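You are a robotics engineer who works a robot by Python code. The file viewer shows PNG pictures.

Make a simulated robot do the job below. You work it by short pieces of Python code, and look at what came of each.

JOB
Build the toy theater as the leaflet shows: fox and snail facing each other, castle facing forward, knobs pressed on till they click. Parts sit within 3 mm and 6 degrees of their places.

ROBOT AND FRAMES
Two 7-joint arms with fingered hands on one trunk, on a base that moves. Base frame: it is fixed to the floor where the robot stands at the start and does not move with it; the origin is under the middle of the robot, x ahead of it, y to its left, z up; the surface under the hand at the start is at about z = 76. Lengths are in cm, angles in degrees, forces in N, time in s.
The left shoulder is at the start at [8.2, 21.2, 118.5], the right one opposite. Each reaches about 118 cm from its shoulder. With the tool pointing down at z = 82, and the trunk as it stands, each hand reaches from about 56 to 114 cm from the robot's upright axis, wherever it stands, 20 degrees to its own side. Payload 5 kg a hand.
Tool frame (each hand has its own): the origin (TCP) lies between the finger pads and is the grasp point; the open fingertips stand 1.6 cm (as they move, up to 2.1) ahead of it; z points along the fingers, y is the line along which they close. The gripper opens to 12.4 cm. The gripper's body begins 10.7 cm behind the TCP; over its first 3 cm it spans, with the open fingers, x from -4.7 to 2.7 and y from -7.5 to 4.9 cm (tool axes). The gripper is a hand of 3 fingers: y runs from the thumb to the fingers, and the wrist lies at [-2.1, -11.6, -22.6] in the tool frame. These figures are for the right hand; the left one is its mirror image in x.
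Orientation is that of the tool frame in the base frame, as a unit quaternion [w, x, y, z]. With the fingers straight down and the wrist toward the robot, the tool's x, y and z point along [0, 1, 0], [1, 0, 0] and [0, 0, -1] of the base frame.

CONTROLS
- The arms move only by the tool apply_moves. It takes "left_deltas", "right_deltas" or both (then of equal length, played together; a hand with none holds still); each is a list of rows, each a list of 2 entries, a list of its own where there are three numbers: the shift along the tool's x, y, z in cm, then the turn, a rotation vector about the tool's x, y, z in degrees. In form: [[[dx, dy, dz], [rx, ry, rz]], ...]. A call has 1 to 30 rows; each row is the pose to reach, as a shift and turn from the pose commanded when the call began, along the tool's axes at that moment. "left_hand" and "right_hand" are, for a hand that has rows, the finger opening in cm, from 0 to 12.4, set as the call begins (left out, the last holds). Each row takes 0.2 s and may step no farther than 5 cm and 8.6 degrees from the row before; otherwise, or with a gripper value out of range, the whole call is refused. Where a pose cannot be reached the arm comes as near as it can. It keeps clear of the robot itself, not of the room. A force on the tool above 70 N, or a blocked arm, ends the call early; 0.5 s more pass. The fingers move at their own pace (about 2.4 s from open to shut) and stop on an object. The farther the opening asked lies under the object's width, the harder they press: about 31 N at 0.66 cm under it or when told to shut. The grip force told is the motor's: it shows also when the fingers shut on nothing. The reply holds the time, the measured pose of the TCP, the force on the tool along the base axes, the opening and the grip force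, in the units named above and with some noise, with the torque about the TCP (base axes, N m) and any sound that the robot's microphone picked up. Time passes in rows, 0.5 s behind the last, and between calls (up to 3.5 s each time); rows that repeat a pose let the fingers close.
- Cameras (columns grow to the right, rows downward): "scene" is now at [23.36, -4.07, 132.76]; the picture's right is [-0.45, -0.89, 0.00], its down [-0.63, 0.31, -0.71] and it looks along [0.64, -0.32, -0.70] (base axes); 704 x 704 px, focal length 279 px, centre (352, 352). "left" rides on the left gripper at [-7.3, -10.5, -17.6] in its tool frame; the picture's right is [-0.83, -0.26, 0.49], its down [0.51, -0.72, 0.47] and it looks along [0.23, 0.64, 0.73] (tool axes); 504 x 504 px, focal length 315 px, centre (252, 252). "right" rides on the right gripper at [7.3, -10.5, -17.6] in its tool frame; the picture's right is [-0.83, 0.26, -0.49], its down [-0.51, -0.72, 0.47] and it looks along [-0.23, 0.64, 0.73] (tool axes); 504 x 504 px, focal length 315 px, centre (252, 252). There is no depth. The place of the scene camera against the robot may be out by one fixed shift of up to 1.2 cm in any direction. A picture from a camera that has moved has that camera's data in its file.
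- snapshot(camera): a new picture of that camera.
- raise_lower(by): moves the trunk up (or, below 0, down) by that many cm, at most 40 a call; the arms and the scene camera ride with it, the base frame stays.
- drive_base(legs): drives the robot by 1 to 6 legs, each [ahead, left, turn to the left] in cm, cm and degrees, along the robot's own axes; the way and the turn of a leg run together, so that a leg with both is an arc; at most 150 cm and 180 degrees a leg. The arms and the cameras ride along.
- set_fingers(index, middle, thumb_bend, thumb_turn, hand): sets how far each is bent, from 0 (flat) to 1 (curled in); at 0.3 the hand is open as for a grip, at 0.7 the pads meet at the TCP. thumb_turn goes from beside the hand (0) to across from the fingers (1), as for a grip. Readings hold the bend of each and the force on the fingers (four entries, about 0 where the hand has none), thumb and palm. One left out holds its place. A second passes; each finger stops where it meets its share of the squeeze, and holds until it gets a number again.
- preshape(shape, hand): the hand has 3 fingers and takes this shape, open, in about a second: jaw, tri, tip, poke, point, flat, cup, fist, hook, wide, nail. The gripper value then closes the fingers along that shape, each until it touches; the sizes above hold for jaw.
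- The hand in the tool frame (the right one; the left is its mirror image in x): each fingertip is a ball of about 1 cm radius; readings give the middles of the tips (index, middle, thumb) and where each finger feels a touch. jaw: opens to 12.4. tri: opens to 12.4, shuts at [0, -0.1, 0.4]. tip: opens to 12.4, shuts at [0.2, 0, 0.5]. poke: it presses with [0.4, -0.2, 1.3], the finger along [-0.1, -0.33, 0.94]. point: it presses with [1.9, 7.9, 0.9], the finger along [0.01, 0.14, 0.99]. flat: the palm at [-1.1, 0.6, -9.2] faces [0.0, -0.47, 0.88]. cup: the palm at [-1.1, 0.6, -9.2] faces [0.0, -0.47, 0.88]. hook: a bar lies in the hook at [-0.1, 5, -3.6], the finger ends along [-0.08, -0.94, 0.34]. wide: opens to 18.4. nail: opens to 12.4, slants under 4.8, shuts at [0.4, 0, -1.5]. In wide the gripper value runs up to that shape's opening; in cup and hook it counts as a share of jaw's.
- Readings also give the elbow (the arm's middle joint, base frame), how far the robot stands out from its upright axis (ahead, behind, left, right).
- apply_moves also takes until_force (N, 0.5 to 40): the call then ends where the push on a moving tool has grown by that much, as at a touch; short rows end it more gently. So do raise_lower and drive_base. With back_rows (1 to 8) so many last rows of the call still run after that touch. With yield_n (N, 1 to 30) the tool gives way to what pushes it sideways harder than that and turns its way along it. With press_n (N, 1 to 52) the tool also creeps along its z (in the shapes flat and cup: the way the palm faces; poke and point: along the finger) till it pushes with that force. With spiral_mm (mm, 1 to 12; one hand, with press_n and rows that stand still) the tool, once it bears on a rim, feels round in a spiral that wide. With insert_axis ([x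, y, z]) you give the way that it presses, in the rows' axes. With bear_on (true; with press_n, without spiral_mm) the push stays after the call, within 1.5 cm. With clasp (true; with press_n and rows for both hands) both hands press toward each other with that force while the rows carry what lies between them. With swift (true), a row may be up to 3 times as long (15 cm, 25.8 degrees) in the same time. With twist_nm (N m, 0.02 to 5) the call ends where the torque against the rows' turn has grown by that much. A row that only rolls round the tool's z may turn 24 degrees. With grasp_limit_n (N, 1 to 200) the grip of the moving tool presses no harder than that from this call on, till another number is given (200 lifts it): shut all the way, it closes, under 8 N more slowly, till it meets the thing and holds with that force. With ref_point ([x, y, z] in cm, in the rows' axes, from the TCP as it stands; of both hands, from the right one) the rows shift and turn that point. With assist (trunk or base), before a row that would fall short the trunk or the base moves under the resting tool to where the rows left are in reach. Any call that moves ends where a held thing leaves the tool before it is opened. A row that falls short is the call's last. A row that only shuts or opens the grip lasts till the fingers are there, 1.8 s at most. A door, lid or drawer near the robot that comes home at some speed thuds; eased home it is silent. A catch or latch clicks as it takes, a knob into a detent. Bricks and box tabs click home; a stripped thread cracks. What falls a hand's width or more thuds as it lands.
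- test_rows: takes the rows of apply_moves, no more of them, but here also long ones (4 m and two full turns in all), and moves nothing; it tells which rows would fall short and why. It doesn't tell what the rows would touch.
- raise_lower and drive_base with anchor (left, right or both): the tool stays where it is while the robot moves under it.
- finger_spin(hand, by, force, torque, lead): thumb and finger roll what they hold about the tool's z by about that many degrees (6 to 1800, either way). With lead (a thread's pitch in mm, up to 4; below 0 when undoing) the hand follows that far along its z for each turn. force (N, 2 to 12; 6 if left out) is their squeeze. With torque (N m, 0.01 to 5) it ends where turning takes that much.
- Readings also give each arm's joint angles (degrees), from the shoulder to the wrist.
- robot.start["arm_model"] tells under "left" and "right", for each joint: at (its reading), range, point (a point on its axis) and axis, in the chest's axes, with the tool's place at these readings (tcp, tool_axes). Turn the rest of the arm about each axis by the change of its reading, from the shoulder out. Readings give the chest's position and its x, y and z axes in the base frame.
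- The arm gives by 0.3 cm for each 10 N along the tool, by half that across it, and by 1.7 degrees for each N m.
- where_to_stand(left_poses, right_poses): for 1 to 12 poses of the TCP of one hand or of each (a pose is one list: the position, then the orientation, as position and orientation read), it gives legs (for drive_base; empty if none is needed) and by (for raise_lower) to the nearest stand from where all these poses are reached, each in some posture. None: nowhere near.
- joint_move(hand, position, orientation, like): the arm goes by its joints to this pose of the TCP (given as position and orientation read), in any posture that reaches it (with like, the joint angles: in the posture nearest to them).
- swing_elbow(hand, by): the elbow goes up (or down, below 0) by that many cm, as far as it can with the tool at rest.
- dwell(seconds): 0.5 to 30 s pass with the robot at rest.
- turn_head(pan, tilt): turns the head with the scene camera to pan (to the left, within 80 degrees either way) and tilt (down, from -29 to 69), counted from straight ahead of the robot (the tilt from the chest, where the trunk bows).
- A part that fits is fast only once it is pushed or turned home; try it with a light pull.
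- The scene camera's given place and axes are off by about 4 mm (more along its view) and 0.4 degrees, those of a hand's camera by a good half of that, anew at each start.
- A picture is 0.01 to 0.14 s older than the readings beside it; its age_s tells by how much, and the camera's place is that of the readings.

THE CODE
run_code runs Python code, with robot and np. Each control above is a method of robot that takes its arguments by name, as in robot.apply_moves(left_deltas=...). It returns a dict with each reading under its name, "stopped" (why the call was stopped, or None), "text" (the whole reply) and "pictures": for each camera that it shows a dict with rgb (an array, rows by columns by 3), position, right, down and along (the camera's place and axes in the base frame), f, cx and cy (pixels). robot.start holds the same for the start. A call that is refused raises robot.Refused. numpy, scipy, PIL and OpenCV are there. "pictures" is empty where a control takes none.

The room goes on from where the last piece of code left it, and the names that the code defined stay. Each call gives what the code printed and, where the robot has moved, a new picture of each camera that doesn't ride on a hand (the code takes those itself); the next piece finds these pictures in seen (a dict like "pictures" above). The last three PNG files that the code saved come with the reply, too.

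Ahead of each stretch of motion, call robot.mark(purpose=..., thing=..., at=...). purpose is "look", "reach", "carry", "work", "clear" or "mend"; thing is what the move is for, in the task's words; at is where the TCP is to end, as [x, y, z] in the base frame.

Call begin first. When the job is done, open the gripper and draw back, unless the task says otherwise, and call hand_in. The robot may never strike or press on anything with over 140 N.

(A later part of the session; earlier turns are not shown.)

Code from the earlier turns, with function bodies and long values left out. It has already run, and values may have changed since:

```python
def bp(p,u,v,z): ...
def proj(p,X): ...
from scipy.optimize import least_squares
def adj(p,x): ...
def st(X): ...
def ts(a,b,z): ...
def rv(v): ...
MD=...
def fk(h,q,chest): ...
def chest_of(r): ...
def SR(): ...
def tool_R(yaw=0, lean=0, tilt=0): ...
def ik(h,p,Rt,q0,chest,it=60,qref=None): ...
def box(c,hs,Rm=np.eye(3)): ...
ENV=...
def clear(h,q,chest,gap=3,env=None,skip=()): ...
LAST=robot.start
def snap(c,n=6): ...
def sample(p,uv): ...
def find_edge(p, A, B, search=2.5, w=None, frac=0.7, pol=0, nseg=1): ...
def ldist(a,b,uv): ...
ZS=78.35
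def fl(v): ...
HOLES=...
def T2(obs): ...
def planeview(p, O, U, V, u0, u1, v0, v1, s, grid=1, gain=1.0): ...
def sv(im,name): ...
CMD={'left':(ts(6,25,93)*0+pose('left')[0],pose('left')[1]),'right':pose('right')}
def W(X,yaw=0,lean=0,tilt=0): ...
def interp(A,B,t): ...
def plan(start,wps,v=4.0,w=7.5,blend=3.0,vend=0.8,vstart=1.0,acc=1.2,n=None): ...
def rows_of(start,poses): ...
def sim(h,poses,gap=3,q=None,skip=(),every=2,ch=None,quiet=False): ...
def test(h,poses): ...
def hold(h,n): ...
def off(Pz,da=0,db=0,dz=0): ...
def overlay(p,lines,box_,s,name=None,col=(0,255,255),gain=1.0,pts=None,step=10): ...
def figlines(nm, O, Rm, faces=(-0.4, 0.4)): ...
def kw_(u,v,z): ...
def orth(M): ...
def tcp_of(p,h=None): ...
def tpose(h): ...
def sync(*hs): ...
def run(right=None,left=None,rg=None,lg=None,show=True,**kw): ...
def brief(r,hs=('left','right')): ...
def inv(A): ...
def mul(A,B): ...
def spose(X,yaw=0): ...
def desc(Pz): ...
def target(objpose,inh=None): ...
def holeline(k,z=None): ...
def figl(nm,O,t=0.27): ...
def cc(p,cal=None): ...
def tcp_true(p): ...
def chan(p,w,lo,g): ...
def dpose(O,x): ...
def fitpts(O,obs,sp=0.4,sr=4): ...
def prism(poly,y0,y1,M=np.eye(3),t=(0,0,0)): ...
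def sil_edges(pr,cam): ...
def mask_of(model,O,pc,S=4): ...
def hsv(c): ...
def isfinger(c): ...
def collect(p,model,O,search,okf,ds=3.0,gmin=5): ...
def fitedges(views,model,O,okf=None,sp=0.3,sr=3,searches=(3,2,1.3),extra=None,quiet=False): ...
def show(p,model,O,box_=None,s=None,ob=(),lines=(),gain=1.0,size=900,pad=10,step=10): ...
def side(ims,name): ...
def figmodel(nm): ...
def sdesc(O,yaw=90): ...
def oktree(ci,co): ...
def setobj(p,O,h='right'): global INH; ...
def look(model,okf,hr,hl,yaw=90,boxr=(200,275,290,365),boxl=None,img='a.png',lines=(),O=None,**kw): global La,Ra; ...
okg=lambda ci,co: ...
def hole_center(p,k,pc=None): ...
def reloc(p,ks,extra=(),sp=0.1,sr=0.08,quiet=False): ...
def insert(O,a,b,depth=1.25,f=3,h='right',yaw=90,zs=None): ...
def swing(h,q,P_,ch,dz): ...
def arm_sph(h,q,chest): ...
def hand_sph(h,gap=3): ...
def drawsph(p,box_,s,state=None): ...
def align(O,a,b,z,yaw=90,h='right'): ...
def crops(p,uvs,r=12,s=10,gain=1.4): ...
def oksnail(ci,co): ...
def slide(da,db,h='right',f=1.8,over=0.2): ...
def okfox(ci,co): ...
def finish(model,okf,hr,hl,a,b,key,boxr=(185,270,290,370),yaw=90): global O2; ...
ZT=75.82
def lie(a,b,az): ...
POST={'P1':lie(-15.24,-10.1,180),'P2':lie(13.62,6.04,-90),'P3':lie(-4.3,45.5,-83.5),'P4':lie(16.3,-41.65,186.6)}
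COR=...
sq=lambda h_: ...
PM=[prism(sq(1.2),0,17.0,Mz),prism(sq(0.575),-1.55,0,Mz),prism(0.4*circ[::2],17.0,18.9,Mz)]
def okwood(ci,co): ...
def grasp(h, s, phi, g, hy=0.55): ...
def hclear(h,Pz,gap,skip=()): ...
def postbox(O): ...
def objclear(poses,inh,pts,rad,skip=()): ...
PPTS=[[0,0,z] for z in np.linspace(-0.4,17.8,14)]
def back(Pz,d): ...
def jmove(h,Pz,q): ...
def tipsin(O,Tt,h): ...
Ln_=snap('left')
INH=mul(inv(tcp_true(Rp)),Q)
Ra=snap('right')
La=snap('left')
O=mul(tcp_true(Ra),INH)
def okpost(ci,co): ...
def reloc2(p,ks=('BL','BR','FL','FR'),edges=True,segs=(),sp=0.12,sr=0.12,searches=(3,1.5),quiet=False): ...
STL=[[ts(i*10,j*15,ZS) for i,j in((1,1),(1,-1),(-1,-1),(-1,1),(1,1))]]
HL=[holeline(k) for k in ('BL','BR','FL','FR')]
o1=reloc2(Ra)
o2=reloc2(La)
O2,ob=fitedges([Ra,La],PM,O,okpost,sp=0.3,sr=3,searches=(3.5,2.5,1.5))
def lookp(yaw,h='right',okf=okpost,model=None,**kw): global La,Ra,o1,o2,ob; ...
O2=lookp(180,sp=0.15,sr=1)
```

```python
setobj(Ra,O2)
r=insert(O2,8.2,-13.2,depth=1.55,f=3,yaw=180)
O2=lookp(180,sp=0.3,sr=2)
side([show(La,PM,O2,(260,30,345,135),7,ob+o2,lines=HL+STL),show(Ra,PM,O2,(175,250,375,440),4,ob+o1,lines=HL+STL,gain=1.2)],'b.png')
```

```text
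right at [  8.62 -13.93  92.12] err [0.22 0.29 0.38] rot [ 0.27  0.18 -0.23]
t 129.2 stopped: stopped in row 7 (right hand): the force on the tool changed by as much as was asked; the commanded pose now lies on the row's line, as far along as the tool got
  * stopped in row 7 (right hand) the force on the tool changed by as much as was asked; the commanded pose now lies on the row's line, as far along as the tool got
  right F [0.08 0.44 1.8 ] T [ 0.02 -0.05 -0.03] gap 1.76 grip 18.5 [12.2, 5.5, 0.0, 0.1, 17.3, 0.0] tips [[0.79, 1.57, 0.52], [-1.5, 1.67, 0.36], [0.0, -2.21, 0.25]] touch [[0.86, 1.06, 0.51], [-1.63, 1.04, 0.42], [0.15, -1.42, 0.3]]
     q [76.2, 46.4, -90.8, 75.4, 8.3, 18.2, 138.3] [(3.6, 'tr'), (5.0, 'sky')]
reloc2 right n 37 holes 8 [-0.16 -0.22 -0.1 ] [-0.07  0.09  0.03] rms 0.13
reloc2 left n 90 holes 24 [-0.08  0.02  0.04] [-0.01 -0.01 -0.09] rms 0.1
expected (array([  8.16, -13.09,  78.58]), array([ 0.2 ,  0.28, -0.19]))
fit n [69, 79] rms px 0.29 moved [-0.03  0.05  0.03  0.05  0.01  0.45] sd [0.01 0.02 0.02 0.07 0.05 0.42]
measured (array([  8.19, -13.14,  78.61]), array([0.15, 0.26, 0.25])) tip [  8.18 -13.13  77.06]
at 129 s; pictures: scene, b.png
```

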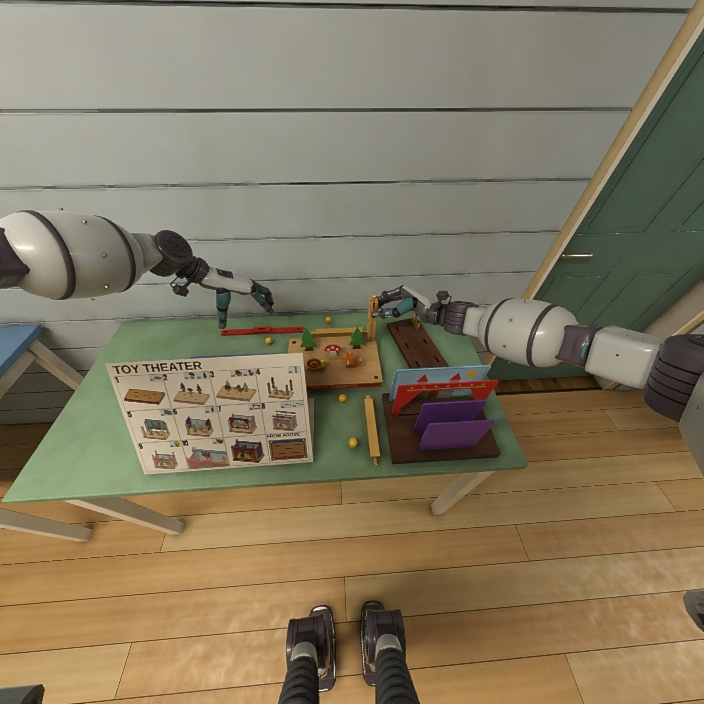

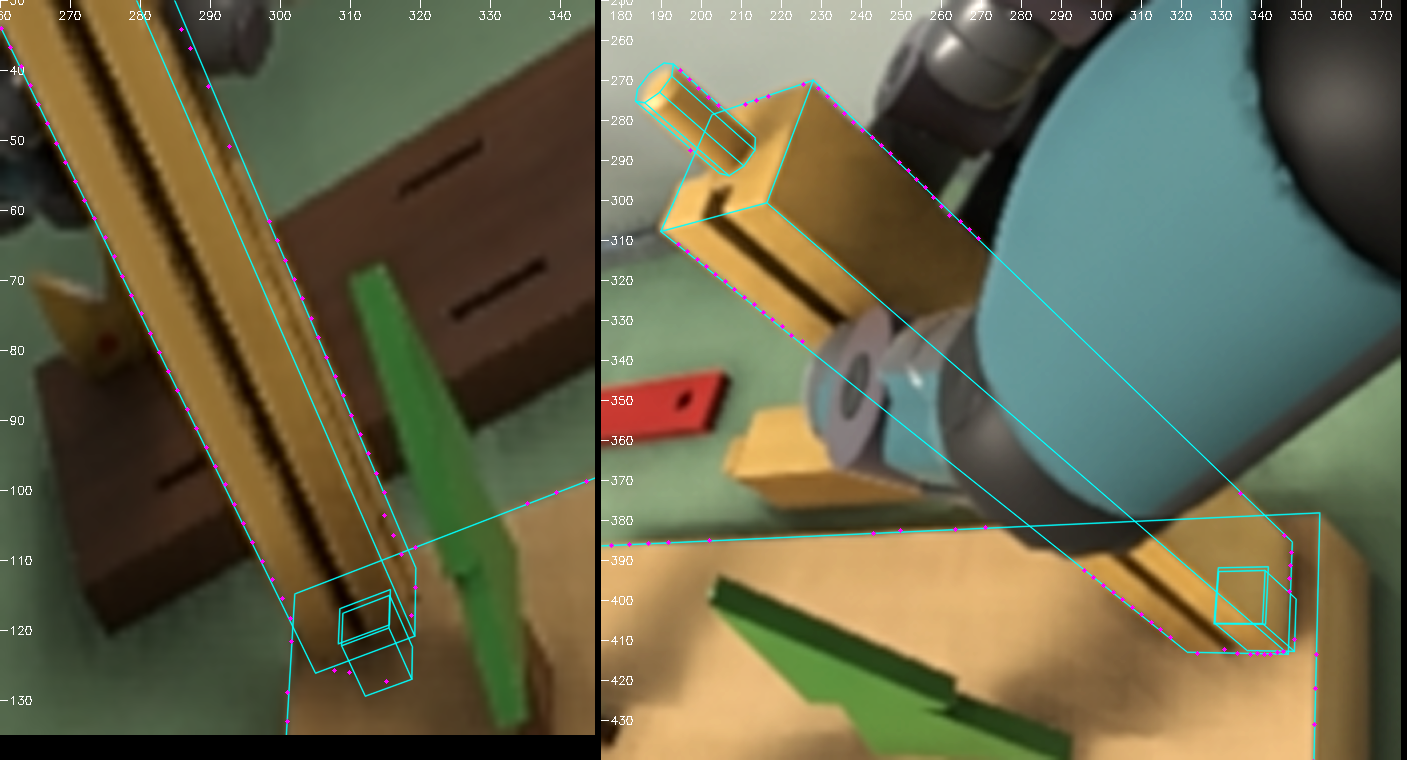

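```python
ENV['pBR']=postbox(COR['BR'])
for k in ('P1','P2','P3'): ENV[k]=postbox(POST[k])
print(MD['left']['rng'].T, MD['right']['rng'].T)
ch=chest_of(LAST)
for phi in (-15,-8,0,8):
    print(phi,[(g,hclear('left',mul(POST['P2'],grasp('left',1,phi,g,0.65)),3.4,skip=('table','stage','P2'))) for g in (2.5,3.5,4.5,5.5,6.5,7.5)])
def hh(PL,qL,PR,qR,ch,gl=3,gr=3):
    def S(h,q,g):
        p,Rm,_,_=fk(h,q,ch); H=hand_sph(h,g); return np.vstack([np.c_[H[:,:3]@Rm.T+p,H[:,3]],arm_sph(h,q,ch)])
    A,B=S('left',qL,gl),S('right',qR,gr)
    return round(float((np.linalg.norm(A[:,None,:3]-B[None,:,:3],axis=2)-A[:,None,3]-B[None,:,3]).min()),1)
GL=grasp('left',1,0,4.0,0.65)
pk=mul(POST['P2'],GL); print(desc(pk))
qL=sim('left',plan(CMD['left'],[off(pk,dz=17),pk]),gap=3.4,every=3,skip=('table','stage','P2'))
```

```text
[[ -66.  -23. -147.    2. -164. -115. -172.]
 [ 170.  147.  147.  144.  164.  115.  172.]] [[ -66.  -23. -147.    2. -164. -115. -172.]
 [ 170.  147.  147.  144.  164.  115.  172.]]
-15 [(2.5, (1.4, 'tl')), (3.5, (1.4, 'tl')), (4.5, (1.4, 'tl')), (5.5, (1.4, 'tl')), (6.5, (1.4, 'tl')), (7.5, (1.6, 'tl'))]
-8 [(2.5, (1.8, 'tl')), (3.5, (1.8, 'tl')), (4.5, (1.8, 'tl')), (5.5, (1.9, 'tl')), (6.5, (2.2, 'tl')), (7.5, (2.7, 'tl'))]
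0 [(2.5, (2.1, 'tl')), (3.5, (2.3, 'tl')), (4.5, (2.6, 'tl')), (5.5, (3.0, 'tl')), (6.5, (3.6, 'pBR')), (7.5, (3.0, 'pBR'))]
8 [(2.5, (2.7, 'tl')), (3.5, (3.2, 'tl')), (4.5, (3.3, 'pBR')), (5.5, (2.8, 'pBR')), (6.5, (2.4, 'pBR')), (7.5, (2.3, 'pBR'))]
(array([13.66,  1.66, 78.15]), array([127.58, 126.98,   0.  ]))
    0 [ 6.7  24.07 93.01] [ 108.   43. -122.   75.  136.  -36.  -57.] 0.0 [(9.8, 'tl'), (14.5, 'leaflet')]
    3 [ 8.81 17.28 93.66] [ 118.   33. -140.   81.  131.  -16.  -24.] 0.0 [(7.1, 'tl'), (17.5, 'leaflet')]
    6 [11.23  9.51 94.4 ] [ 122.   20. -146.   83.   76.  -16.   60.] 0.01 [(5.4, 'tl'), (16.2, 'leaflet')]
    9 [13.59  1.9  93.81] [ 118.   12. -140.   77.   68.  -34.   87.] 0.0 [(7.0, 'wall'), (16.4, 'leaflet')]
    12 [13.66  1.66 83.36] [ 108.    9. -141.   70.   61.  -32.   93.] 0.0 [(4.8, 'tl'), (11.0, 'leaflet')]
    15 [13.66  1.66 78.15] [ 103.    8. -141.   64.   58.  -30.   94.] 0.0 [(2.4, 'tl'), (6.6, 'tl')]
sim left 16 rows hand (2.4, 'tl', 15) arm (6.6, 'tl', 15) err 0.01 margin 1 q [ 103.    8. -141.   64.   58.  -30.   94.]
at 129 s; pictures: none, as the robot has not moved
```

```python
GL=grasp('left',1,0,5.0,0.65); pk=mul(POST['P2'],GL)
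qL=sim('left',plan(CMD['left'],[off(pk,dz=17),pk]),gap=3.4,quiet=True,skip=('table','stage','P2'))
out_=back(CMD['right'],7)
for phiR in (30,40):
  GR=grasp('right',1,180-phiR,13.0,0.0)   # from the groove side
  print('GR',GR)
  for yaw,X in ((0,(4,2,99)),(-20,(2,4,99)),(-35,(0,4,99)),(-35,(-3,2,102))):
    HO=spose(X,yaw); hl=mul(HO,GL); hr=mul(HO,GR)
    print('--- phi',phiR,'yaw',yaw,X)
    pl=plan(pk,[off(pk,dz=12),off(pk,da=-2,dz=20),hl],blend=5)
    q1=sim('left',pl,gap=2.4,q=qL,quiet=True,skip=('table','stage','P2'))
    pr=plan(CMD['right'],[out_,off(out_,da=-6,dz=10),back(hr,7),hr],blend=4)
    q2=sim('right',pr,gap=6,quiet=True,skip=('pBR',))
    fin=mul(COR['BL'],GR)
    q3=sim('right',plan(hr,[off(fin,dz=14),fin]),gap=2.4,q=q2,quiet=True)
    print('hand-hand',hh(hl,q1,hr,q2,ch),'obj',objclear(pl[3:],inv(GL),PPTS,1.7,skip=('table','stage','P2')))
```

```text
sim left 16 rows hand (2.8, 'tl', 15) arm (6.8, 'tl', 15) err 0.01 margin 1 q [ 103.    7. -142.   64.   59.  -30.   94.]
GR (array([ 0.1 , -0.24, 13.55]), array([[-0.  ,  1.  ,  0.  ],
       [ 0.5 ,  0.  ,  0.87],
       [ 0.87,  0.  , -0.5 ]]))
--- phi 30 yaw 0 (4, 2, 99)
sim left 20 rows hand (4.0, 'tl', 0) arm (-2.6, 'leaflet', 19) err 0.0 margin 6 q [ 77.  46. -90.  89.  50.  21. 110.]
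sim right 14 rows hand (4.3, 'tr', 0) arm (5.8, 'sky', 0) err 0.0 margin 9 q [ 114.   41. -119.  101.    5.   -7.  163.]
sim right 18 rows hand (1.6, 'tl', 17) arm (-6.5, 'leaflet', 17) err 0.0 margin 1 q [  66.   -4.  -78.   66.  -15. -105.  171.]
hand-hand 3.8 obj (0.5, 'pBR', 2)
--- phi 30 yaw -20 (2, 4, 99)
sim left 20 rows hand (4.0, 'tl', 0) arm (-5.1, 'leaflet', 19) err 0.01 margin 6 q [ 63.  40. -61.  75. 158. -44. -11.]
sim right 14 rows hand (4.4, 'tr', 0) arm (5.8, 'sky', 0) err 0.0 margin 14 q [ 105.   42. -107.  113.   12.  -41.  158.]
sim right 16 rows hand (1.6, 'tl', 15) arm (-6.5, 'leaflet', 15) err 0.01 margin 1 q [  66.   -4.  -78.   66.  -15. -105.  171.]
hand-hand 3.8 obj (0.2, 'pBR', 2)
--- phi 30 yaw -35 (0, 4, 99)
sim left 20 rows hand (4.0, 'tl', 0) arm (-1.6, 'leaflet', 19) err 0.01 margin 1 q [ 71.  36. -70.  64. 163. -62. -14.]
sim right 15 rows hand (4.3, 'tr', 0) arm (5.8, 'sky', 0) err 0.0 margin 14 q [ 95.  39. -96. 119.  11. -66. 158.]
sim right 14 rows hand (1.6, 'tl', 13) arm (-6.5, 'leaflet', 13) err 0.01 margin 1 q [  66.   -4.  -78.   66.  -15. -105.  171.]
hand-hand 3.9 obj (-0.1, 'pBR', 2)
--- phi 30 yaw -35 (-3, 2, 102)
sim left 20 rows hand (4.0, 'tl', 0) arm (-0.9, 'leaflet', 19) err 0.01 margin 1 q [ 71.  40. -71.  75. 163. -56. -12.]
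sim right 15 rows hand (4.3, 'tr', 0) arm (5.8, 'sky', 0) err 0.0 margin 13 q [ 99.  43. -98. 125.  13. -68. 159.]
sim right 14 rows hand (1.6, 'tl', 13) arm (-6.5, 'leaflet', 13) err 0.01 margin 1 q [  66.   -4.  -78.   66.  -15. -105.  171.]
hand-hand 3.8 obj (-0.2, 'pBR', 2)
GR (array([ 0.1 , -0.14, 13.58]), array([[-0.  ,  1.  ,  0.  ],
       [ 0.64,  0.  ,  0.77],
       [ 0.77,  0.  , -0.64]]))
--- phi 40 yaw 0 (4, 2, 99)
sim left 20 rows hand (4.0, 'tl', 0) arm (-2.6, 'leaflet', 19) err 0.0 margin 6 q [ 77.  46. -90.  89.  50.  21. 110.]
sim right 14 rows hand (4.4, 'tr', 0) arm (5.8, 'sky', 0) err 0.01 margin 4 q [ 127.   34. -134.  102.    6.   -9.  168.]
sim right 18 rows hand (2.0, 'tl', 17) arm (-3.1, 'leaflet', 17) err 0.18 margin 1 q [  74.   -4.  -84.   66.    5. -107.  171.]
hand-hand 4.0 obj (0.5, 'pBR', 2)
--- phi 40 yaw -20 (2, 4, 99)
sim left 20 rows hand (4.0, 'tl', 0) arm (-5.1, 'leaflet', 19) err 0.01 margin 6 q [ 63.  40. -61.  75. 158. -44. -11.]
sim right 15 rows hand (4.3, 'tr', 0) arm (5.8, 'sky', 0) err 0.01 margin 11 q [ 122.   34. -125.  113.   22.  -41.  161.]
sim right 16 rows hand (2.0, 'tl', 15) arm (-3.1, 'leaflet', 15) err 0.15 margin 1 q [  74.   -4.  -84.   66.    5. -107.  171.]
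hand-hand 4.0 obj (0.2, 'pBR', 2)
--- phi 40 yaw -35 (0, 4, 99)
sim left 20 rows hand (4.0, 'tl', 0) arm (-1.6, 'leaflet', 19) err 0.01 margin 1 q [ 71.  36. -70.  64. 163. -62. -14.]
sim right 15 rows hand (4.3, 'tr', 0) arm (5.8, 'sky', 0) err 0.01 margin 11 q [ 113.   34. -112.  118.   25.  -66.  161.]
sim right 14 rows hand (2.0, 'tl', 13) arm (-3.1, 'leaflet', 13) err 0.14 margin 1 q [  74.   -4.  -84.   66.    5. -107.  171.]
hand-hand 4.0 obj (-0.1, 'pBR', 2)
--- phi 40 yaw -35 (-3, 2, 102)
sim left 20 rows hand (4.0, 'tl', 0) arm (-0.9, 'leaflet', 19) err 0.01 margin 1 q [ 71.  40. -71.  75. 163. -56. -12.]
sim right 15 rows hand (4.4, 'tr', 0) arm (5.8, 'sky', 0) err 0.01 margin 9 q [ 119.   37. -115.  124.   27.  -67.  163.]
sim right 14 rows hand (2.0, 'tl', 13) arm (-3.1, 'leaflet', 13) err 0.16 margin 1 q [  74.   -4.  -84.   66.    5. -107.  171.]
hand-hand 4.0 obj (-0.2, 'pBR', 2)
at 129 s; pictures: none, as the robot has not moved
```

```python
def topgrasp(h,cor,yaw,lean,g):
    Rm=tool_R(yaw,lean,0); mid=np.array([-0.36 if h=='right' else 0.36,-0.1,0.48])
    return mul(inv(cor),(cor[0]+[0,0,g]-Rm@mid,Rm))
for lean in (0,25):
  GR=topgrasp('right',COR['BL'],0,lean,14.8)
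  for psi,th,X in ((-20,45,(3,8,102)),(-35,40,(2,9,102)),(-35,20,(2,6,103)),(0,45,(2,8,102))):
    HO=(ts(*X),SR()@rv([0,0,psi])@rv([th,0,0])); hl=mul(HO,GL); hr=mul(HO,GR)
    print('--- lean',lean,'psi',psi,'th',th,X,'hl',st(hl[0]),'hr',st(hr[0]))
    pl=plan(pk,[off(pk,dz=10),off(pk,da=0,db=4,dz=22),hl],blend=5)
    q1=sim('left',pl,gap=2.4,q=qL,quiet=True,skip=('table','stage','P2'))
    pr=plan(CMD['right'],[out_,off(out_,da=-4,dz=12),back(hr,7),hr],blend=4)
    q2=sim('right',pr,gap=6,quiet=True,skip=('pBR',))
    fin=mul(COR['BL'],GR)
    q3=sim('right',plan(hr,[off(fin,dz=14),fin]),gap=2.4,q=q2,quiet=True)
    print('hand-hand',hh(hl,q1,hr,q2,ch),'obj',objclear(pl[3:],inv(GL),PPTS,1.7,skip=('table','stage','P2')))
```

```text
--- lean 0 psi -20 th 45 (3, 8, 102) hl [  2.07   5.16 106.59] hr [ -1.01  -1.96 112.88]
sim left 15 rows hand (4.0, 'tl', 0) arm (8.2, 'tl', 0) err 0.01 margin 6 q [ 103.   47. -104.   92.  125.  -25.   15.]
sim right 20 rows hand (4.4, 'tr', 0) arm (5.8, 'sky', 0) err 0.0 margin 24 q [ 86.  51. -83. 100. -23.  21.  98.]
sim right 17 rows hand (4.4, 'tl', 16) arm (12.6, 'leaflet', 16) err 0.01 margin 1 q [ 122.   -7. -146.   76.   77.  -35.  100.]
hand-hand 6.9 obj (2.5, 'pBR', 0)
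--- lean 0 psi -35 th 40 (2, 9, 102) hl [  0.6    6.83 106.83] hr [ -3.88   1.22 113.77]
sim left 16 rows hand (4.0, 'tl', 0) arm (8.3, 'tl', 0) err 0.01 margin 6 q [ 95.  46. -94.  82. 142. -44. -10.]
sim right 19 rows hand (4.4, 'tr', 0) arm (5.8, 'sky', 0) err 0.0 margin 23 q [ 111.   49. -113.  115.  -28.  -11.  118.]
sim right 15 rows hand (4.4, 'tl', 14) arm (12.6, 'leaflet', 14) err 0.01 margin 1 q [ 122.   -7. -146.   76.   77.  -35.  100.]
hand-hand 6.9 obj (2.5, 'pBR', 0)
--- lean 0 psi -35 th 20 (2, 6, 103) hl [  1.64   5.31 108.42] hr [ -1.24   2.   117.39]
sim left 19 rows hand (4.0, 'tl', 0) arm (8.2, 'tl', 0) err 0.01 margin 6 q [ 84.  41. -82.  73. 154. -54. -12.]
sim right 20 rows hand (4.3, 'tr', 0) arm (5.8, 'sky', 0) err 0.0 margin 7 q [ 140.   30. -139.  107.  -30.   -0.  146.]
sim right 14 rows hand (4.4, 'tl', 13) arm (12.6, 'leaflet', 13) err 0.01 margin 1 q [ 122.   -7. -146.   76.   77.  -35.  100.]
hand-hand 6.9 obj (2.5, 'pBR', 0)
--- lean 0 psi 0 th 45 (2, 8, 102) hl [  2.1    5.01 106.59] hr [  1.64  -2.73 112.88]
sim left 14 rows hand (4.0, 'tl', 0) arm (8.2, 'tl', 0) err 0.0 margin 6 q [ 115.   47. -121.  104.   48.  -14.  108.]
sim right 21 rows hand (4.4, 'tr', 0) arm (5.8, 'sky', 0) err 0.01 margin 24 q [ 88.  41. -81.  79. -18.  53.  91.]
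sim right 19 rows hand (4.4, 'tl', 18) arm (12.6, 'leaflet', 18) err 0.01 margin 1 q [ 122.   -7. -146.   76.   77.  -35.  100.]
hand-hand 6.9 obj (2.5, 'pBR', 0)
--- lean 25 psi -20 th 45 (3, 8, 102) hl [  2.07   5.16 106.59] hr [ -0.81  -2.12 112.95]
sim left 15 rows hand (4.0, 'tl', 0) arm (8.2, 'tl', 0) err 0.01 margin 6 q [ 103.   47. -104.   92.  125.  -25.   15.]
sim right 19 rows hand (4.4, 'tr', 0) arm (5.8, 'sky', 0) err 0.01 margin 24 q [ 88.  42. -83.  81. -12.  51. 103.]
sim right 17 rows hand (4.5, 'tl', 16) arm (11.6, 'leaflet', 16) err 0.01 margin 1 q [ 118.    6. -140.   82.   44.  -21.  131.]
hand-hand 6.4 obj (2.5, 'pBR', 0)
--- lean 25 psi -35 th 40 (2, 9, 102) hl [  0.6    6.83 106.83] hr [ -3.73   1.03 113.85]
sim left 16 rows hand (4.0, 'tl', 0) arm (8.3, 'tl', 0) err 0.01 margin 6 q [ 95.  46. -94.  82. 142. -44. -10.]
sim right 18 rows hand (4.4, 'tr', 0) arm (5.8, 'sky', 0) err 0.01 margin 24 q [ 92.  48. -89.  99. -17.  23. 114.]
sim right 15 rows hand (4.5, 'tl', 14) arm (11.6, 'leaflet', 14) err 0.01 margin 1 q [ 118.    6. -140.   82.   44.  -21.  131.]
hand-hand 6.4 obj (2.5, 'pBR', 0)
--- lean 25 psi -35 th 20 (2, 6, 103) hl [  1.64   5.31 108.42] hr [ -1.07   1.84 117.49]
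sim left 19 rows hand (4.0, 'tl', 0) arm (8.2, 'tl', 0) err 0.01 margin 6 q [ 84.  41. -82.  73. 154. -54. -12.]
sim right 18 rows hand (4.3, 'tr', 0) arm (5.8, 'sky', 0) err 0.01 margin 22 q [ 117.   40. -112.   93.  -24.   29.  140.]
sim right 14 rows hand (4.5, 'tl', 13) arm (11.6, 'leaflet', 13) err 0.01 margin 1 q [ 117.    6. -140.   82.   44.  -21.  131.]
hand-hand 6.4 obj (2.5, 'pBR', 0)
--- lean 25 psi 0 th 45 (2, 8, 102) hl [  2.1    5.01 106.59] hr [  1.88  -2.81 112.95]
sim left 14 rows hand (4.0, 'tl', 0) arm (8.2, 'tl', 0) err 0.0 margin 6 q [ 115.   47. -121.  104.   48.  -14.  108.]
sim right 21 rows hand (4.4, 'tr', 0) arm (5.8, 'sky', 0) err 0.0 margin 24 q [ 91.  28. -86.  54. -12.  83. 100.]
sim right 19 rows hand (4.5, 'tl', 18) arm (9.6, 'wall', 0) err 0.01 margin 1 q [ 117.    7. -139.   82.   45.  -21.  130.]
hand-hand 6.4 obj (2.5, 'pBR', 0)
at 129 s; pictures: none, as the robot has not moved
```

```python
GR=topgrasp('right',COR['BL'],0,25,14.8)
HO=(ts(4,7,96),SR()@rv([0,0,-25])@rv([42,0,0])); hl=mul(HO,GL); hr=mul(HO,GR)
wr=off(back(hr,8),db=-13,dz=-2); print('wait',st(wr[0]),'hr',st(hr[0]),'hl',st(hl[0]))
out_=back(CMD['right'],5.5)
pr=hold('right',2)+plan(CMD['right'],[out_,off(out_,da=-3,db=-2,dz=8),wr],blend=[3,5],vstart=0.5)
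hvL=off(pk,dz=3.2)
pl=plan(CMD['left'],[W((11,10,95),-25,0),off(pk,dz=12),hvL],blend=[6,5],vend=0.4)
def sim2(pl,pr,gl=3,gr=3,ql=None,qr=None,skipl=(),skipr=(),every=3):
    ch=chest_of(LAST); N=max(len(pl),len(pr)); pl=list(pl)+[pl[-1]]*(N-len(pl)); pr=list(pr)+[pr[-1]]*(N-len(pr))
    ql=np.array(LAST['left_joint angles'] if ql is None else ql,float); qr=np.array(LAST['right_joint angles'] if qr is None else qr,float)
    m=[]
    for i in range(N):
        ql,e1=ik('left',*pl[i],ql,ch); qr,e2=ik('right',*pr[i],qr,ch); cl=clear('left',ql,ch,gl,skip=skipl); cr=clear('right',qr,ch,gr,skip=skipr); d=hh(pl[i],ql,pr[i],qr,ch,gl,gr)
        m.append((d,min(cl),min(cr),max(e1,e2)))
        if every and (i%every==0 or i==N-1): print(i,'L',st(pl[i][0]).round(0),np.round(ql),min(cl),'R',st(pr[i][0]).round(0),np.round(qr),min(cr),'hh',d)
    print('rows',N,'min hh',min(x[0] for x in m),'L',min(x[1] for x in m),'R',min(x[2] for x in m),'err',round(max(x[3] for x in m),2)); return ql,qr
qL,qR=sim2(pl,pr,5,5.5,skipl=('table','stage','P2'),every=2)
test('left',pl);test('right',pr)
pl2=plan(pk,[off(pk,dz=7),interp(off(pk,db=3,dz=17),hl,0.35),hl],blend=[4,5])
qL2,qR2=sim2(pl2,[wr],2.4,5.5,ql=qL,qr=qR,skipl=('table','stage','P2'),every=2); print(objclear(pl2[1:],inv(GL),PPTS,1.7,skip=('table','stage','P2')))
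```

```text
wait [  0.58 -21.04 110.89] hr [ -0.43  -2.21 107.5 ] hl [  2.93   4.47 100.74]
0 L [ 7. 24. 93.] [ 108.   43. -122.   75.  136.  -35.  -57.] (9.4, 'tl') R [  9. -14.  92.] [ 76.  46. -91.  75.   8.  18. 138.] (1.1, 'pBR') hh 30.3
2 L [ 8. 19. 94.] [ 114.   38. -132.   79.  132.  -23.  -36.] (7.6, 'tl') R [  9. -15.  93.] [ 77.  47. -91.  75.   8.  19. 139.] (1.1, 'pBR') hh 27.1
4 L [10. 14. 94.] [ 122.   26. -146.   82.  117.  -11.    4.] (6.5, 'tl') R [  8. -19.  96.] [ 80.  52. -94.  78.   8.  21. 142.] (3.9, 'pBR') hh 26.8
6 L [11.  8. 94.] [ 122.   19. -146.   82.   73.  -17.   64.] (4.6, 'tl') R [  5. -21. 103.] [ 86.  58. -95.  85.   5.  22. 142.] (6.5, 'pBR') hh 24.7
8 L [13.  3. 91.] [ 116.   13. -140.   77.   65.  -30.   84.] (4.6, 'tl') R [  4. -21. 105.] [ 84.  57. -91.  82.   2.  32. 132.] (7.8, 'pBR') hh 14.4
10 L [14.  1. 86.] [ 110.    9. -140.   71.   63.  -33.   91.] (5.7, 'tl') R [  3. -21. 106.] [ 84.  56. -88.  79.  -2.  41. 123.] (9.5, 'pBR') hh 10.1
12 L [14.  1. 82.] [ 107.    8. -140.   68.   61.  -32.   93.] (5.2, 'tl') R [  2. -21. 108.] [ 84.  55. -86.  77.  -5.  50. 115.] (11.5, 'pBR') hh 12.1
14 L [14.  1. 81.] [ 106.    8. -140.   67.   60.  -32.   93.] (5.0, 'pBR') R [  1. -21. 110.] [ 86.  54. -84.  75.  -9.  58. 107.] (13.4, 'pBR') hh 13.2
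16 L [14.  1. 81.] [ 106.    8. -140.   67.   60.  -32.   93.] (5.0, 'pBR') R [  1. -21. 111.] [ 87.  53. -84.  74. -11.  62. 103.] (14.6, 'pBR') hh 13.8
17 L [14.  1. 81.] [ 106.    8. -140.   67.   60.  -32.   93.] (5.0, 'pBR') R [  1. -21. 111.] [ 87.  53. -83.  74. -12.  63. 101.] (14.8, 'pBR') hh 14.0
rows 18 min hh 10.1 L (4.3, 'tl') R (1.1, 'pBR') err 0.01
test: every row is in reach
test: every row is in reach
0 L [14.  1. 80.] [ 104.    7. -140.   66.   59.  -31.   93.] (3.9, 'tl') R [  1. -21. 111.] [ 87.  53. -83.  74. -12.  63. 101.] (14.8, 'pBR') hh 15.3
2 L [13.  1. 86.] [ 110.   10. -140.   72.   62.  -32.   92.] (5.6, 'tl') R [  1. -21. 111.] [ 87.  53. -83.  74. -12.  63. 101.] (14.8, 'pBR') hh 11.8
4 L [11.  3. 93.] [ 117.   18. -139.   81.   69.  -23.   84.] (5.0, 'tl') R [  1. -21. 111.] [ 87.  53. -83.  74. -12.  63. 101.] (14.8, 'pBR') hh 14.4
6 L [ 9.  4. 98.] [ 120.   27. -137.   85.   96.  -14.   56.] (7.4, 'tl') R [  1. -21. 111.] [ 87.  53. -83.  74. -12.  63. 101.] (14.8, 'pBR') hh 21.3
8 L [ 6.  4. 99.] [ 106.   39. -115.   85.  116.  -21.   22.] (8.4, 'tl') R [  1. -21. 111.] [ 87.  53. -83.  74. -12.  63. 101.] (14.8, 'pBR') hh 23.2
10 L [  4.   4. 100.] [  96.   43. -101.   84.  127.  -28.    6.] (8.7, 'tl') R [  1. -21. 111.] [ 87.  53. -83.  74. -12.  63. 101.] (14.8, 'pBR') hh 22.3
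12 L [  3.   4. 101.] [ 91.  44. -95.  83. 133. -31.  -1.] (9.1, 'tl') R [  1. -21. 111.] [ 87.  53. -83.  74. -12.  63. 101.] (14.8, 'pBR') hh 22.0
rows 13 min hh 11.8 L (3.9, 'tl') R (14.8, 'pBR') err 0.01
(0.7, 'pBR', 3)
at 129 s; pictures: scene
```

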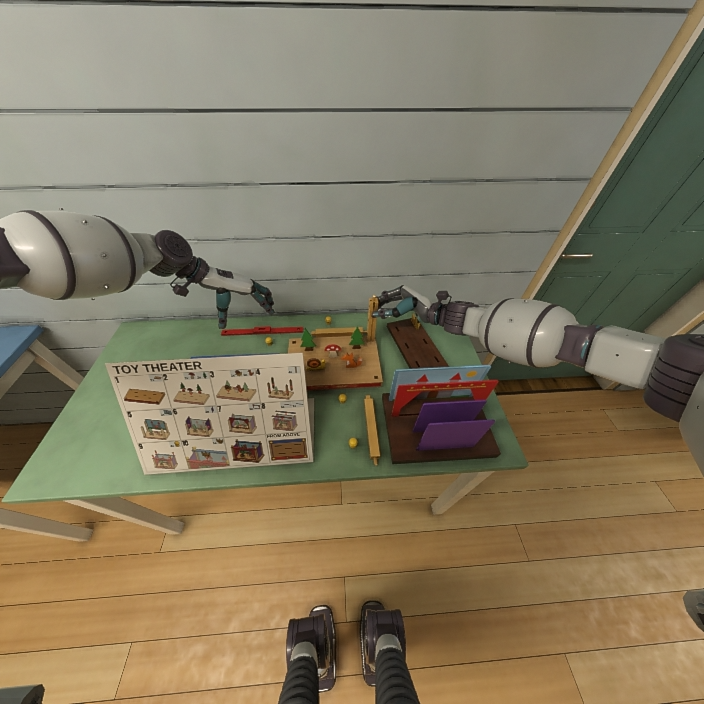

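```python
reloc2(Ln_)
side(crops(La,[(242,210),(289,338),(497,120)],r=18,s=10,gain=1.2)+crops(Ra,[(135,385)],r=18,s=10,gain=1.2),'a.png')
for nm,(u,v) in dict(B=(242,208),A=(288,338)).items(): print(nm,st(bp(cc(La),u,v,77.4)))
```

```text
reloc2 left n 99 holes 32 [0.04 0.15 0.04] [ 0.06 -0.12 -0.01] rms 0.09
B [20.27  0.88 77.4 ]
A [10.68 22.27 77.4 ]
at 129 s; pictures: a.png
```

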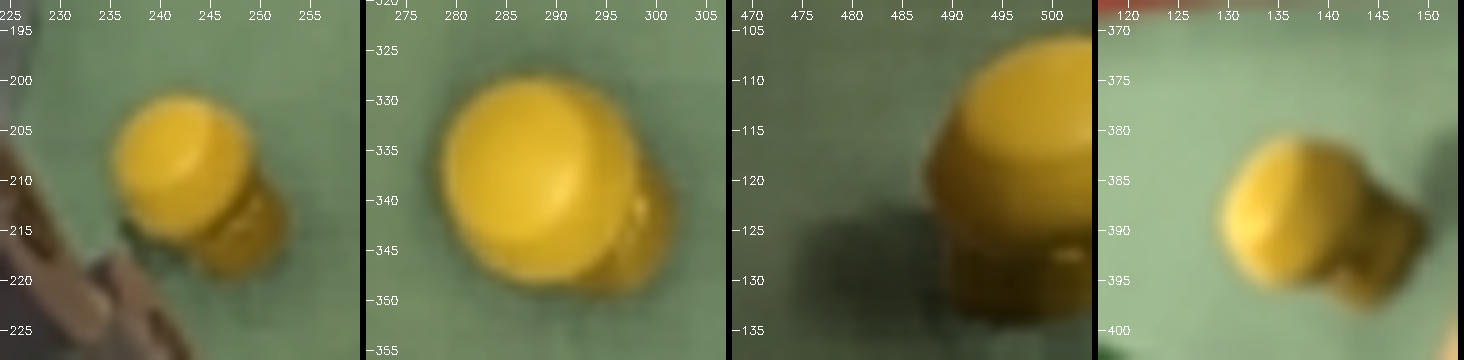

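```python
XA,e=T2([(La,288.2,338.0),(Ra,136.7,388.3)]); print('A head',XA,e, 'dia',19.6/315*((ts(*XA)-cc(La)['position'])@cc(La)['along']))
print('A foot',st(bp(cc(La),294.5,342,ZT)), st(bp(cc(Ra),144.5,392,ZT)))
print('B head',st(bp(cc(La),242.2,208.7,XA[2])),'foot',st(bp(cc(La),247.5,214.5,ZT)))
XB=st(bp(cc(La),242.2,208.7,XA[2]))
for g in (3,4,5,6,7,8):
    P_=mul(POST['P2'],grasp('left',1,0,g,0.65))
    for gap in (2.4,3.6):
        H=hand_sph('left',gap); X=st(H[:,:3]@P_[1].T+P_[0]); print(g,gap,round((np.linalg.norm(X-XB,axis=1)-H[:,3]-1.15).min(),2),end=' | ')
    print()
```

```text
A head [10.46 22.37 77.75] 0.3 dia 2.234640406807252
A foot [10.54 22.31 75.82] [10.65 22.93 75.82]
B head [19.94  1.37 77.75] foot [20.11  1.14 75.82]
3 2.4 0.5 | 3 3.6 0.17 | 
4 2.4 0.53 | 4 3.6 0.21 | 
5 2.4 0.6 | 5 3.6 0.29 | 
6 2.4 0.47 | 6 3.6 0.14 | 
7 2.4 0.69 | 7 3.6 0.39 | 
8 2.4 1.2 | 8 3.6 0.94 |
at 129 s; pictures: none, as the robot has not moved
```

```python
KN={'A':np.array([10.5,22.35]),'B':np.array([20.0,1.25]),'C':np.array([-14.3,-2.3]),'D':np.array([-28,-4.4])}
for k,v in KN.items(): ENV['k'+k]=box([v[0],v[1],ZT+1.5],[0.95,0.95,1.5])
GL=grasp('left',1,0,8.0,0.65); pk=mul(POST['P2'],GL); hl=mul(HO,GL)
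hvL=off(pk,dz=3.2)
pl=plan(CMD['left'],[W((11.5,9,95),-25,0),off(pk,dz=12),hvL],blend=[6,5],vend=0.4)
pr=hold('right',3)+plan(CMD['right'],[out_,off(out_,da=-3,db=-2,dz=8),wr],blend=[3,5],vstart=0.5)
qL,qR=sim2(pl,pr,5,5.5,skipl=('table','stage','P2'),every=0)
print(hclear('left',pk,3.6,skip=('table','stage','P2')), hh(hl,ik('left',*hl,qL2,ch)[0],hr,ik('right',*hr,qR2,ch)[0],ch,2.4,5))
robot.mark(purpose='clear',thing='post',at=fl(wr[0]))
r=run(right=pr[:6],rg=5.5)
robot.mark(purpose='reach',thing='post',at=fl(pk[0]))
pr=plan(CMD['right'],[out_,off(out_,da=-3,db=-2,dz=8),wr],blend=[3,5],vstart=1)
print(st(CMD['right'][0]),st(out_[0]))
Ra=snap('right');La=snap('left');reloc2(Ra);reloc2(La)
O2,ob=fitedges([Ra,La],PM,COR['BR'],okpost,sp=0.3,sr=2); print(sdesc(O2,180))
side([show(La,PM,O2,(240,0,345,135),6,ob,lines=HL+STL),show(Ra,PM,O2,(150,200,400,450),3,ob,lines=HL+STL,gain=1.2)],'b.png')
```

```text
rows 19 min hh 7.6 L (2.0, 'kB') R (1.1, 'pBR') err 0.01
(0.3, 'kB') 3.8
right at [  7.91 -19.31  95.7 ] err [ 0.02  0.06 -0.06] rot [-0.08  0.16  0.05]
t 132.8 stopped: None
  right F [ 0.21 -0.36  0.6 ] T [ 0.01  0.05 -0.01] gap 5.43 grip 0.0 [0.1, 0.1, 0.0, 0.0, 0.0, 0.0] tips [[0.73, 3.7, 0.47], [-1.59, 3.67, 0.55], [-0.05, -3.71, 0.3]] touch None
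     q [80.5, 51.7, -94.1, 77.6, 7.7, 21.3, 141.7] [(3.9, 'pBR'), (8.6, 'sky')]
[  7.91 -19.31  95.7 ] [  8.53 -19.06  94.09]
reloc2 right n 39 holes 8 [-0.05 -0.24 -0.07] [-0.06  0.03 -0.  ] rms 0.12
reloc2 left n 90 holes 24 [-0.1   0.02  0.04] [-0.01 -0.   -0.08] rms 0.09
fit n [49, 78] rms px 0.28 moved [ 0.01 -0.05  0.01 -0.03  0.09  0.2 ] sd [0.01 0.03 0.03 0.13 0.06 0.41]
(array([  8.19, -13.15,  78.69]), array([ 0.03, -0.09,  0.2 ]))
at 133 s; pictures: scene, b.png
```

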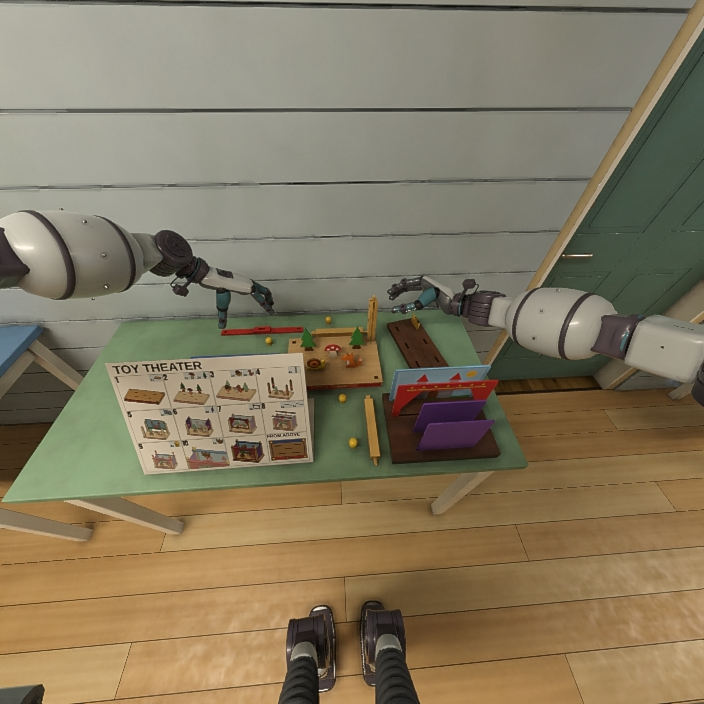

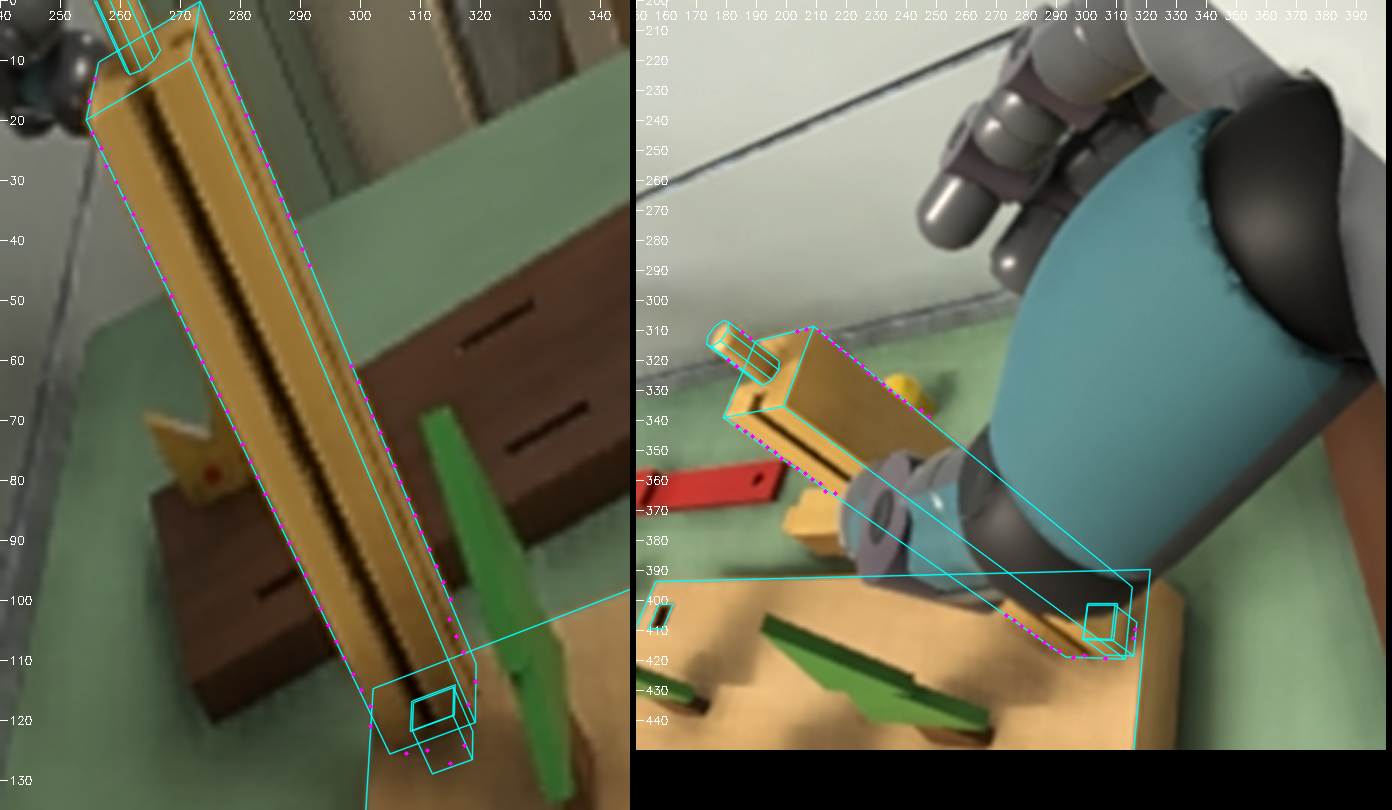

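```python
pr=plan(CMD['right'],[off(out_,da=-3,db=-2.5,dz=8),wr],blend=[5],vstart=1)
qL,qR=sim2(pl,pr,4.5,5.5,skipl=('table','stage','P2'),every=0)
r=run(right=pr,left=pl,lg=3.6)
La=snap('left');Ra=snap('right');o2=reloc2(La);o1=reloc2(Ra)
side([show(La,PM,POST['P2'],(0,0,504,504),2,o2,lines=HL+STL,step=50)],'a.png')
side([show(Ra,PM,POST['P2'],(0,0,504,504),2,o1,lines=HL+STL,step=50)],'b.png')
```

```text
rows 14 min hh 7.2 L (2.1, 'kB') R (4.1, 'pBR') err 0.01
right at [  0.39 -21.11 110.91] err [-0.19 -0.07  0.02] rot [-0.27  0.01 -0.12]
left at [13.8  -2.19 81.47] err [0.15 0.15 0.12] rot [-0.12  0.09 -0.16]
t 136.9 stopped: None
  right F [-1.08 -0.21  0.2 ] T [-0.   -0.02 -0.02] gap 5.43 grip 0.1 [0.0, 0.0, 0.0, 0.0, 0.1, 0.0] tips [[0.73, 3.7, 0.47], [-1.59, 3.67, 0.55], [-0.05, -3.71, 0.3]] touch None
     q [87.0, 53.4, -83.7, 74.5, -11.8, 62.8, 101.4] [(15.0, 'pBR'), (20.6, 'wall')]
  left F [-0.33 -0.3  -0.5 ] T [-0.01 -0.    0.  ] gap 3.48 grip 0.1 [0.0, 0.0, 0.0, 0.0, 0.0, 0.1] tips [[-0.79, 2.76, 0.46], [1.47, 2.69, 0.49], [0.07, -2.81, 0.42]] touch None
     q [96.7, 12.5, -119.9, 65.3, 52.5, -42.9, 81.7] [(1.6, 'stage'), (7.4, 'leaflet')]
reloc2 left n 12 holes 8 [-0.05 -0.01 -0.05] [-0.03  0.03  0.05] rms 0.12
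reloc2 right n 55 holes 16 [-0.03 -0.06 -0.09] [-0.1   0.01  0.03] rms 0.14
at 137 s; pictures: scene, a.png, b.png
```

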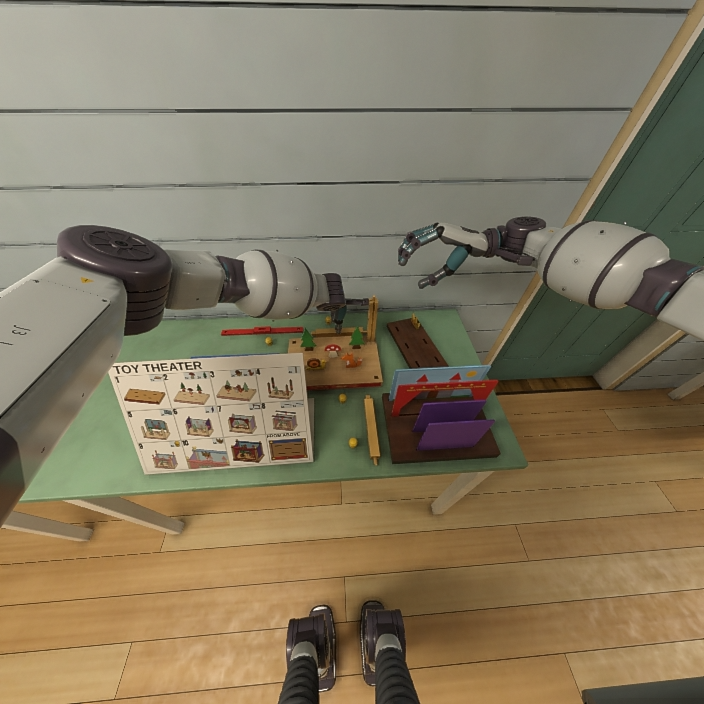

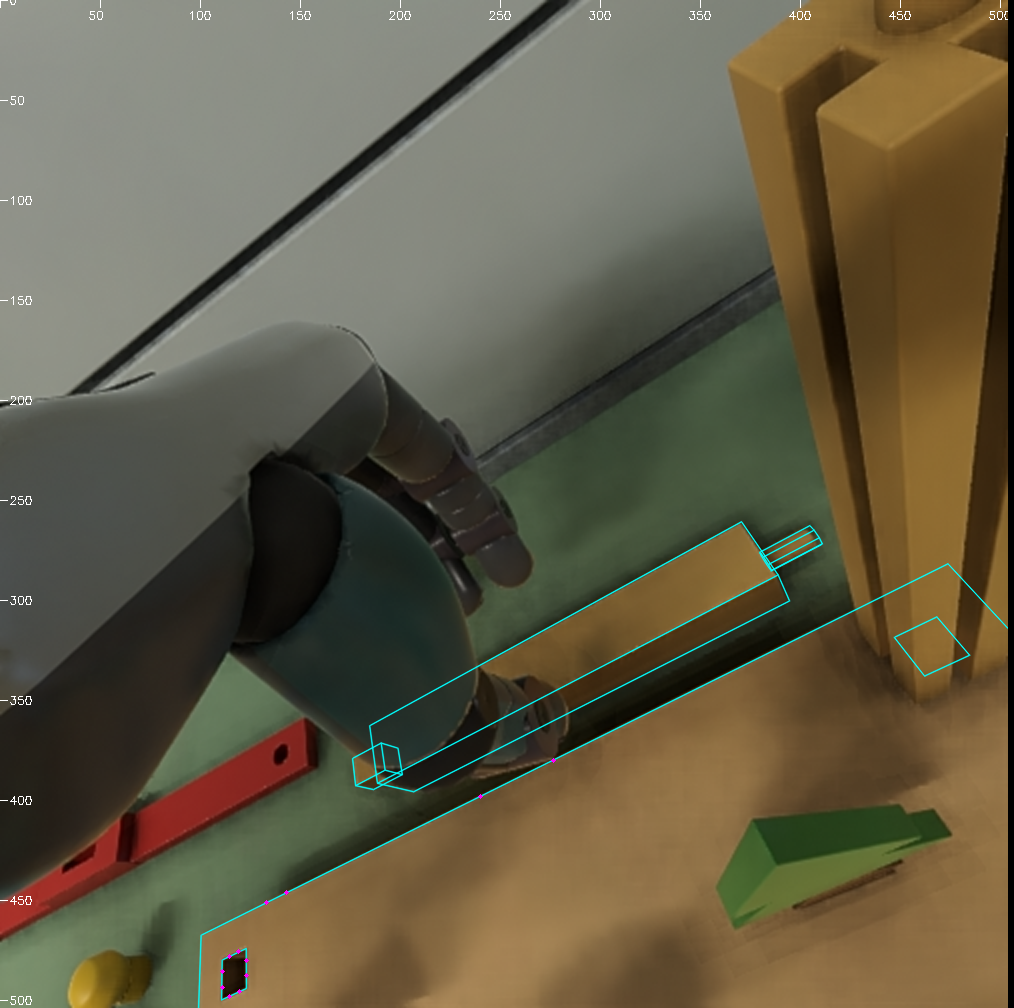

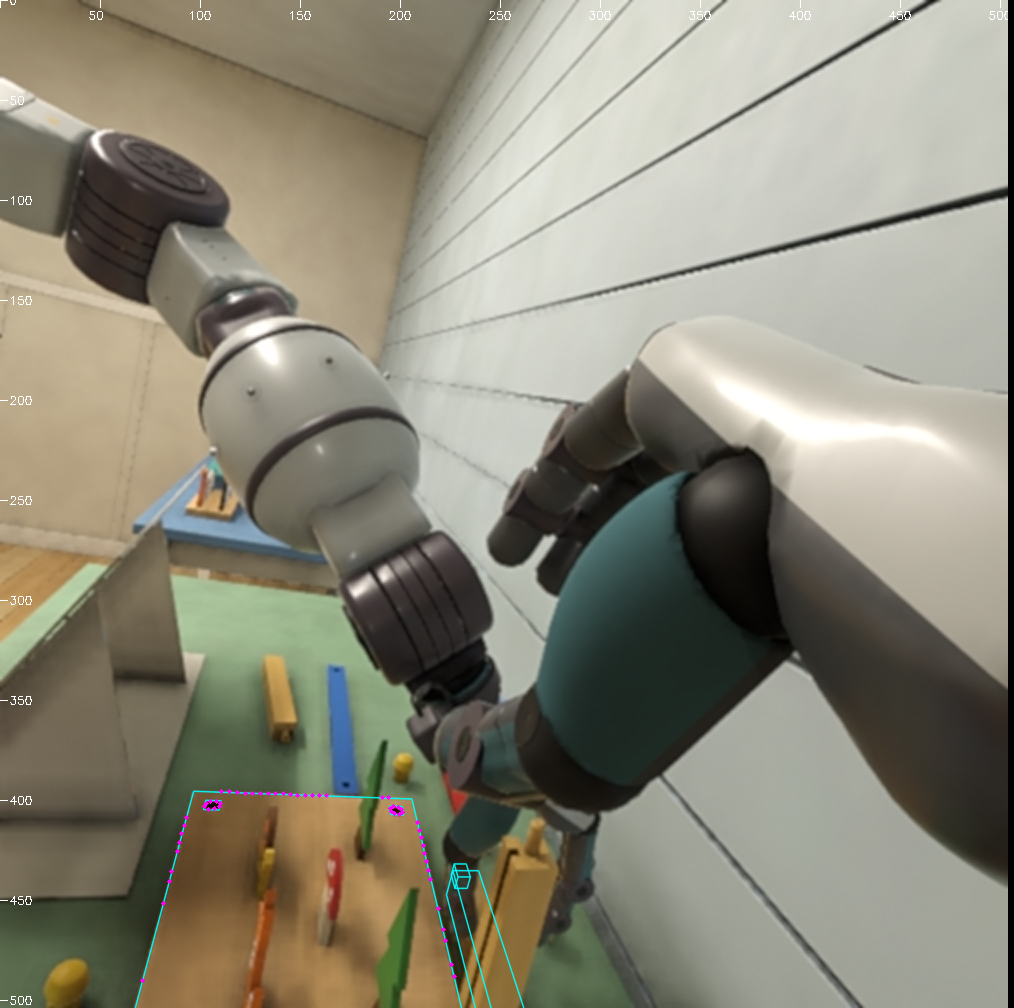

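```python
Lg=La
sv(planeview(La,(0,0,ZS+17.0),(0,-1,0),(1,0,0),11.2,15.2,6.2,10.2,200,grid=0.5,gain=1.5),'a.png')
O2,ob=fitedges([La],PM,POST['P2'],okwood,sp=0.2,sr=1,extra=lambda Q: np.r_[(Q[0][2]-ZT-1.2)/0.03,Q[1][2,2]/0.002,Q[1][2,0]/0.002]); print(desc(O2), st(O2[0]+O2[1]@[0,0,8]))
pk=mul(O2,GL); print(desc(pk), tipsin(O2,pk,'left'))
side([show(La,PM,O2,(160,240,430,410),4,ob,lines=HL+STL,gain=1.5)],'b.png')
```

```text
fit n [108] rms px 0.17 moved [ 0.02 -0.07 -0.05  0.15  0.14  0.1 ] sd [0.02 0.02 0.01 0.1  0.07 0.11]
(array([13.6 ,  6.07, 76.95]), array([90.15, -0.18, -0.03])) [13.59 -1.93 76.93]
(array([13.68, -2.29, 78.06]), array([-127.4 , -127.1 ,   -0.27])) [[ 2.86  0.67  9.15]
 [ 2.79  0.64  6.89]
 [-2.71  0.71  8.29]]
at 137 s; pictures: a.png, b.png
```

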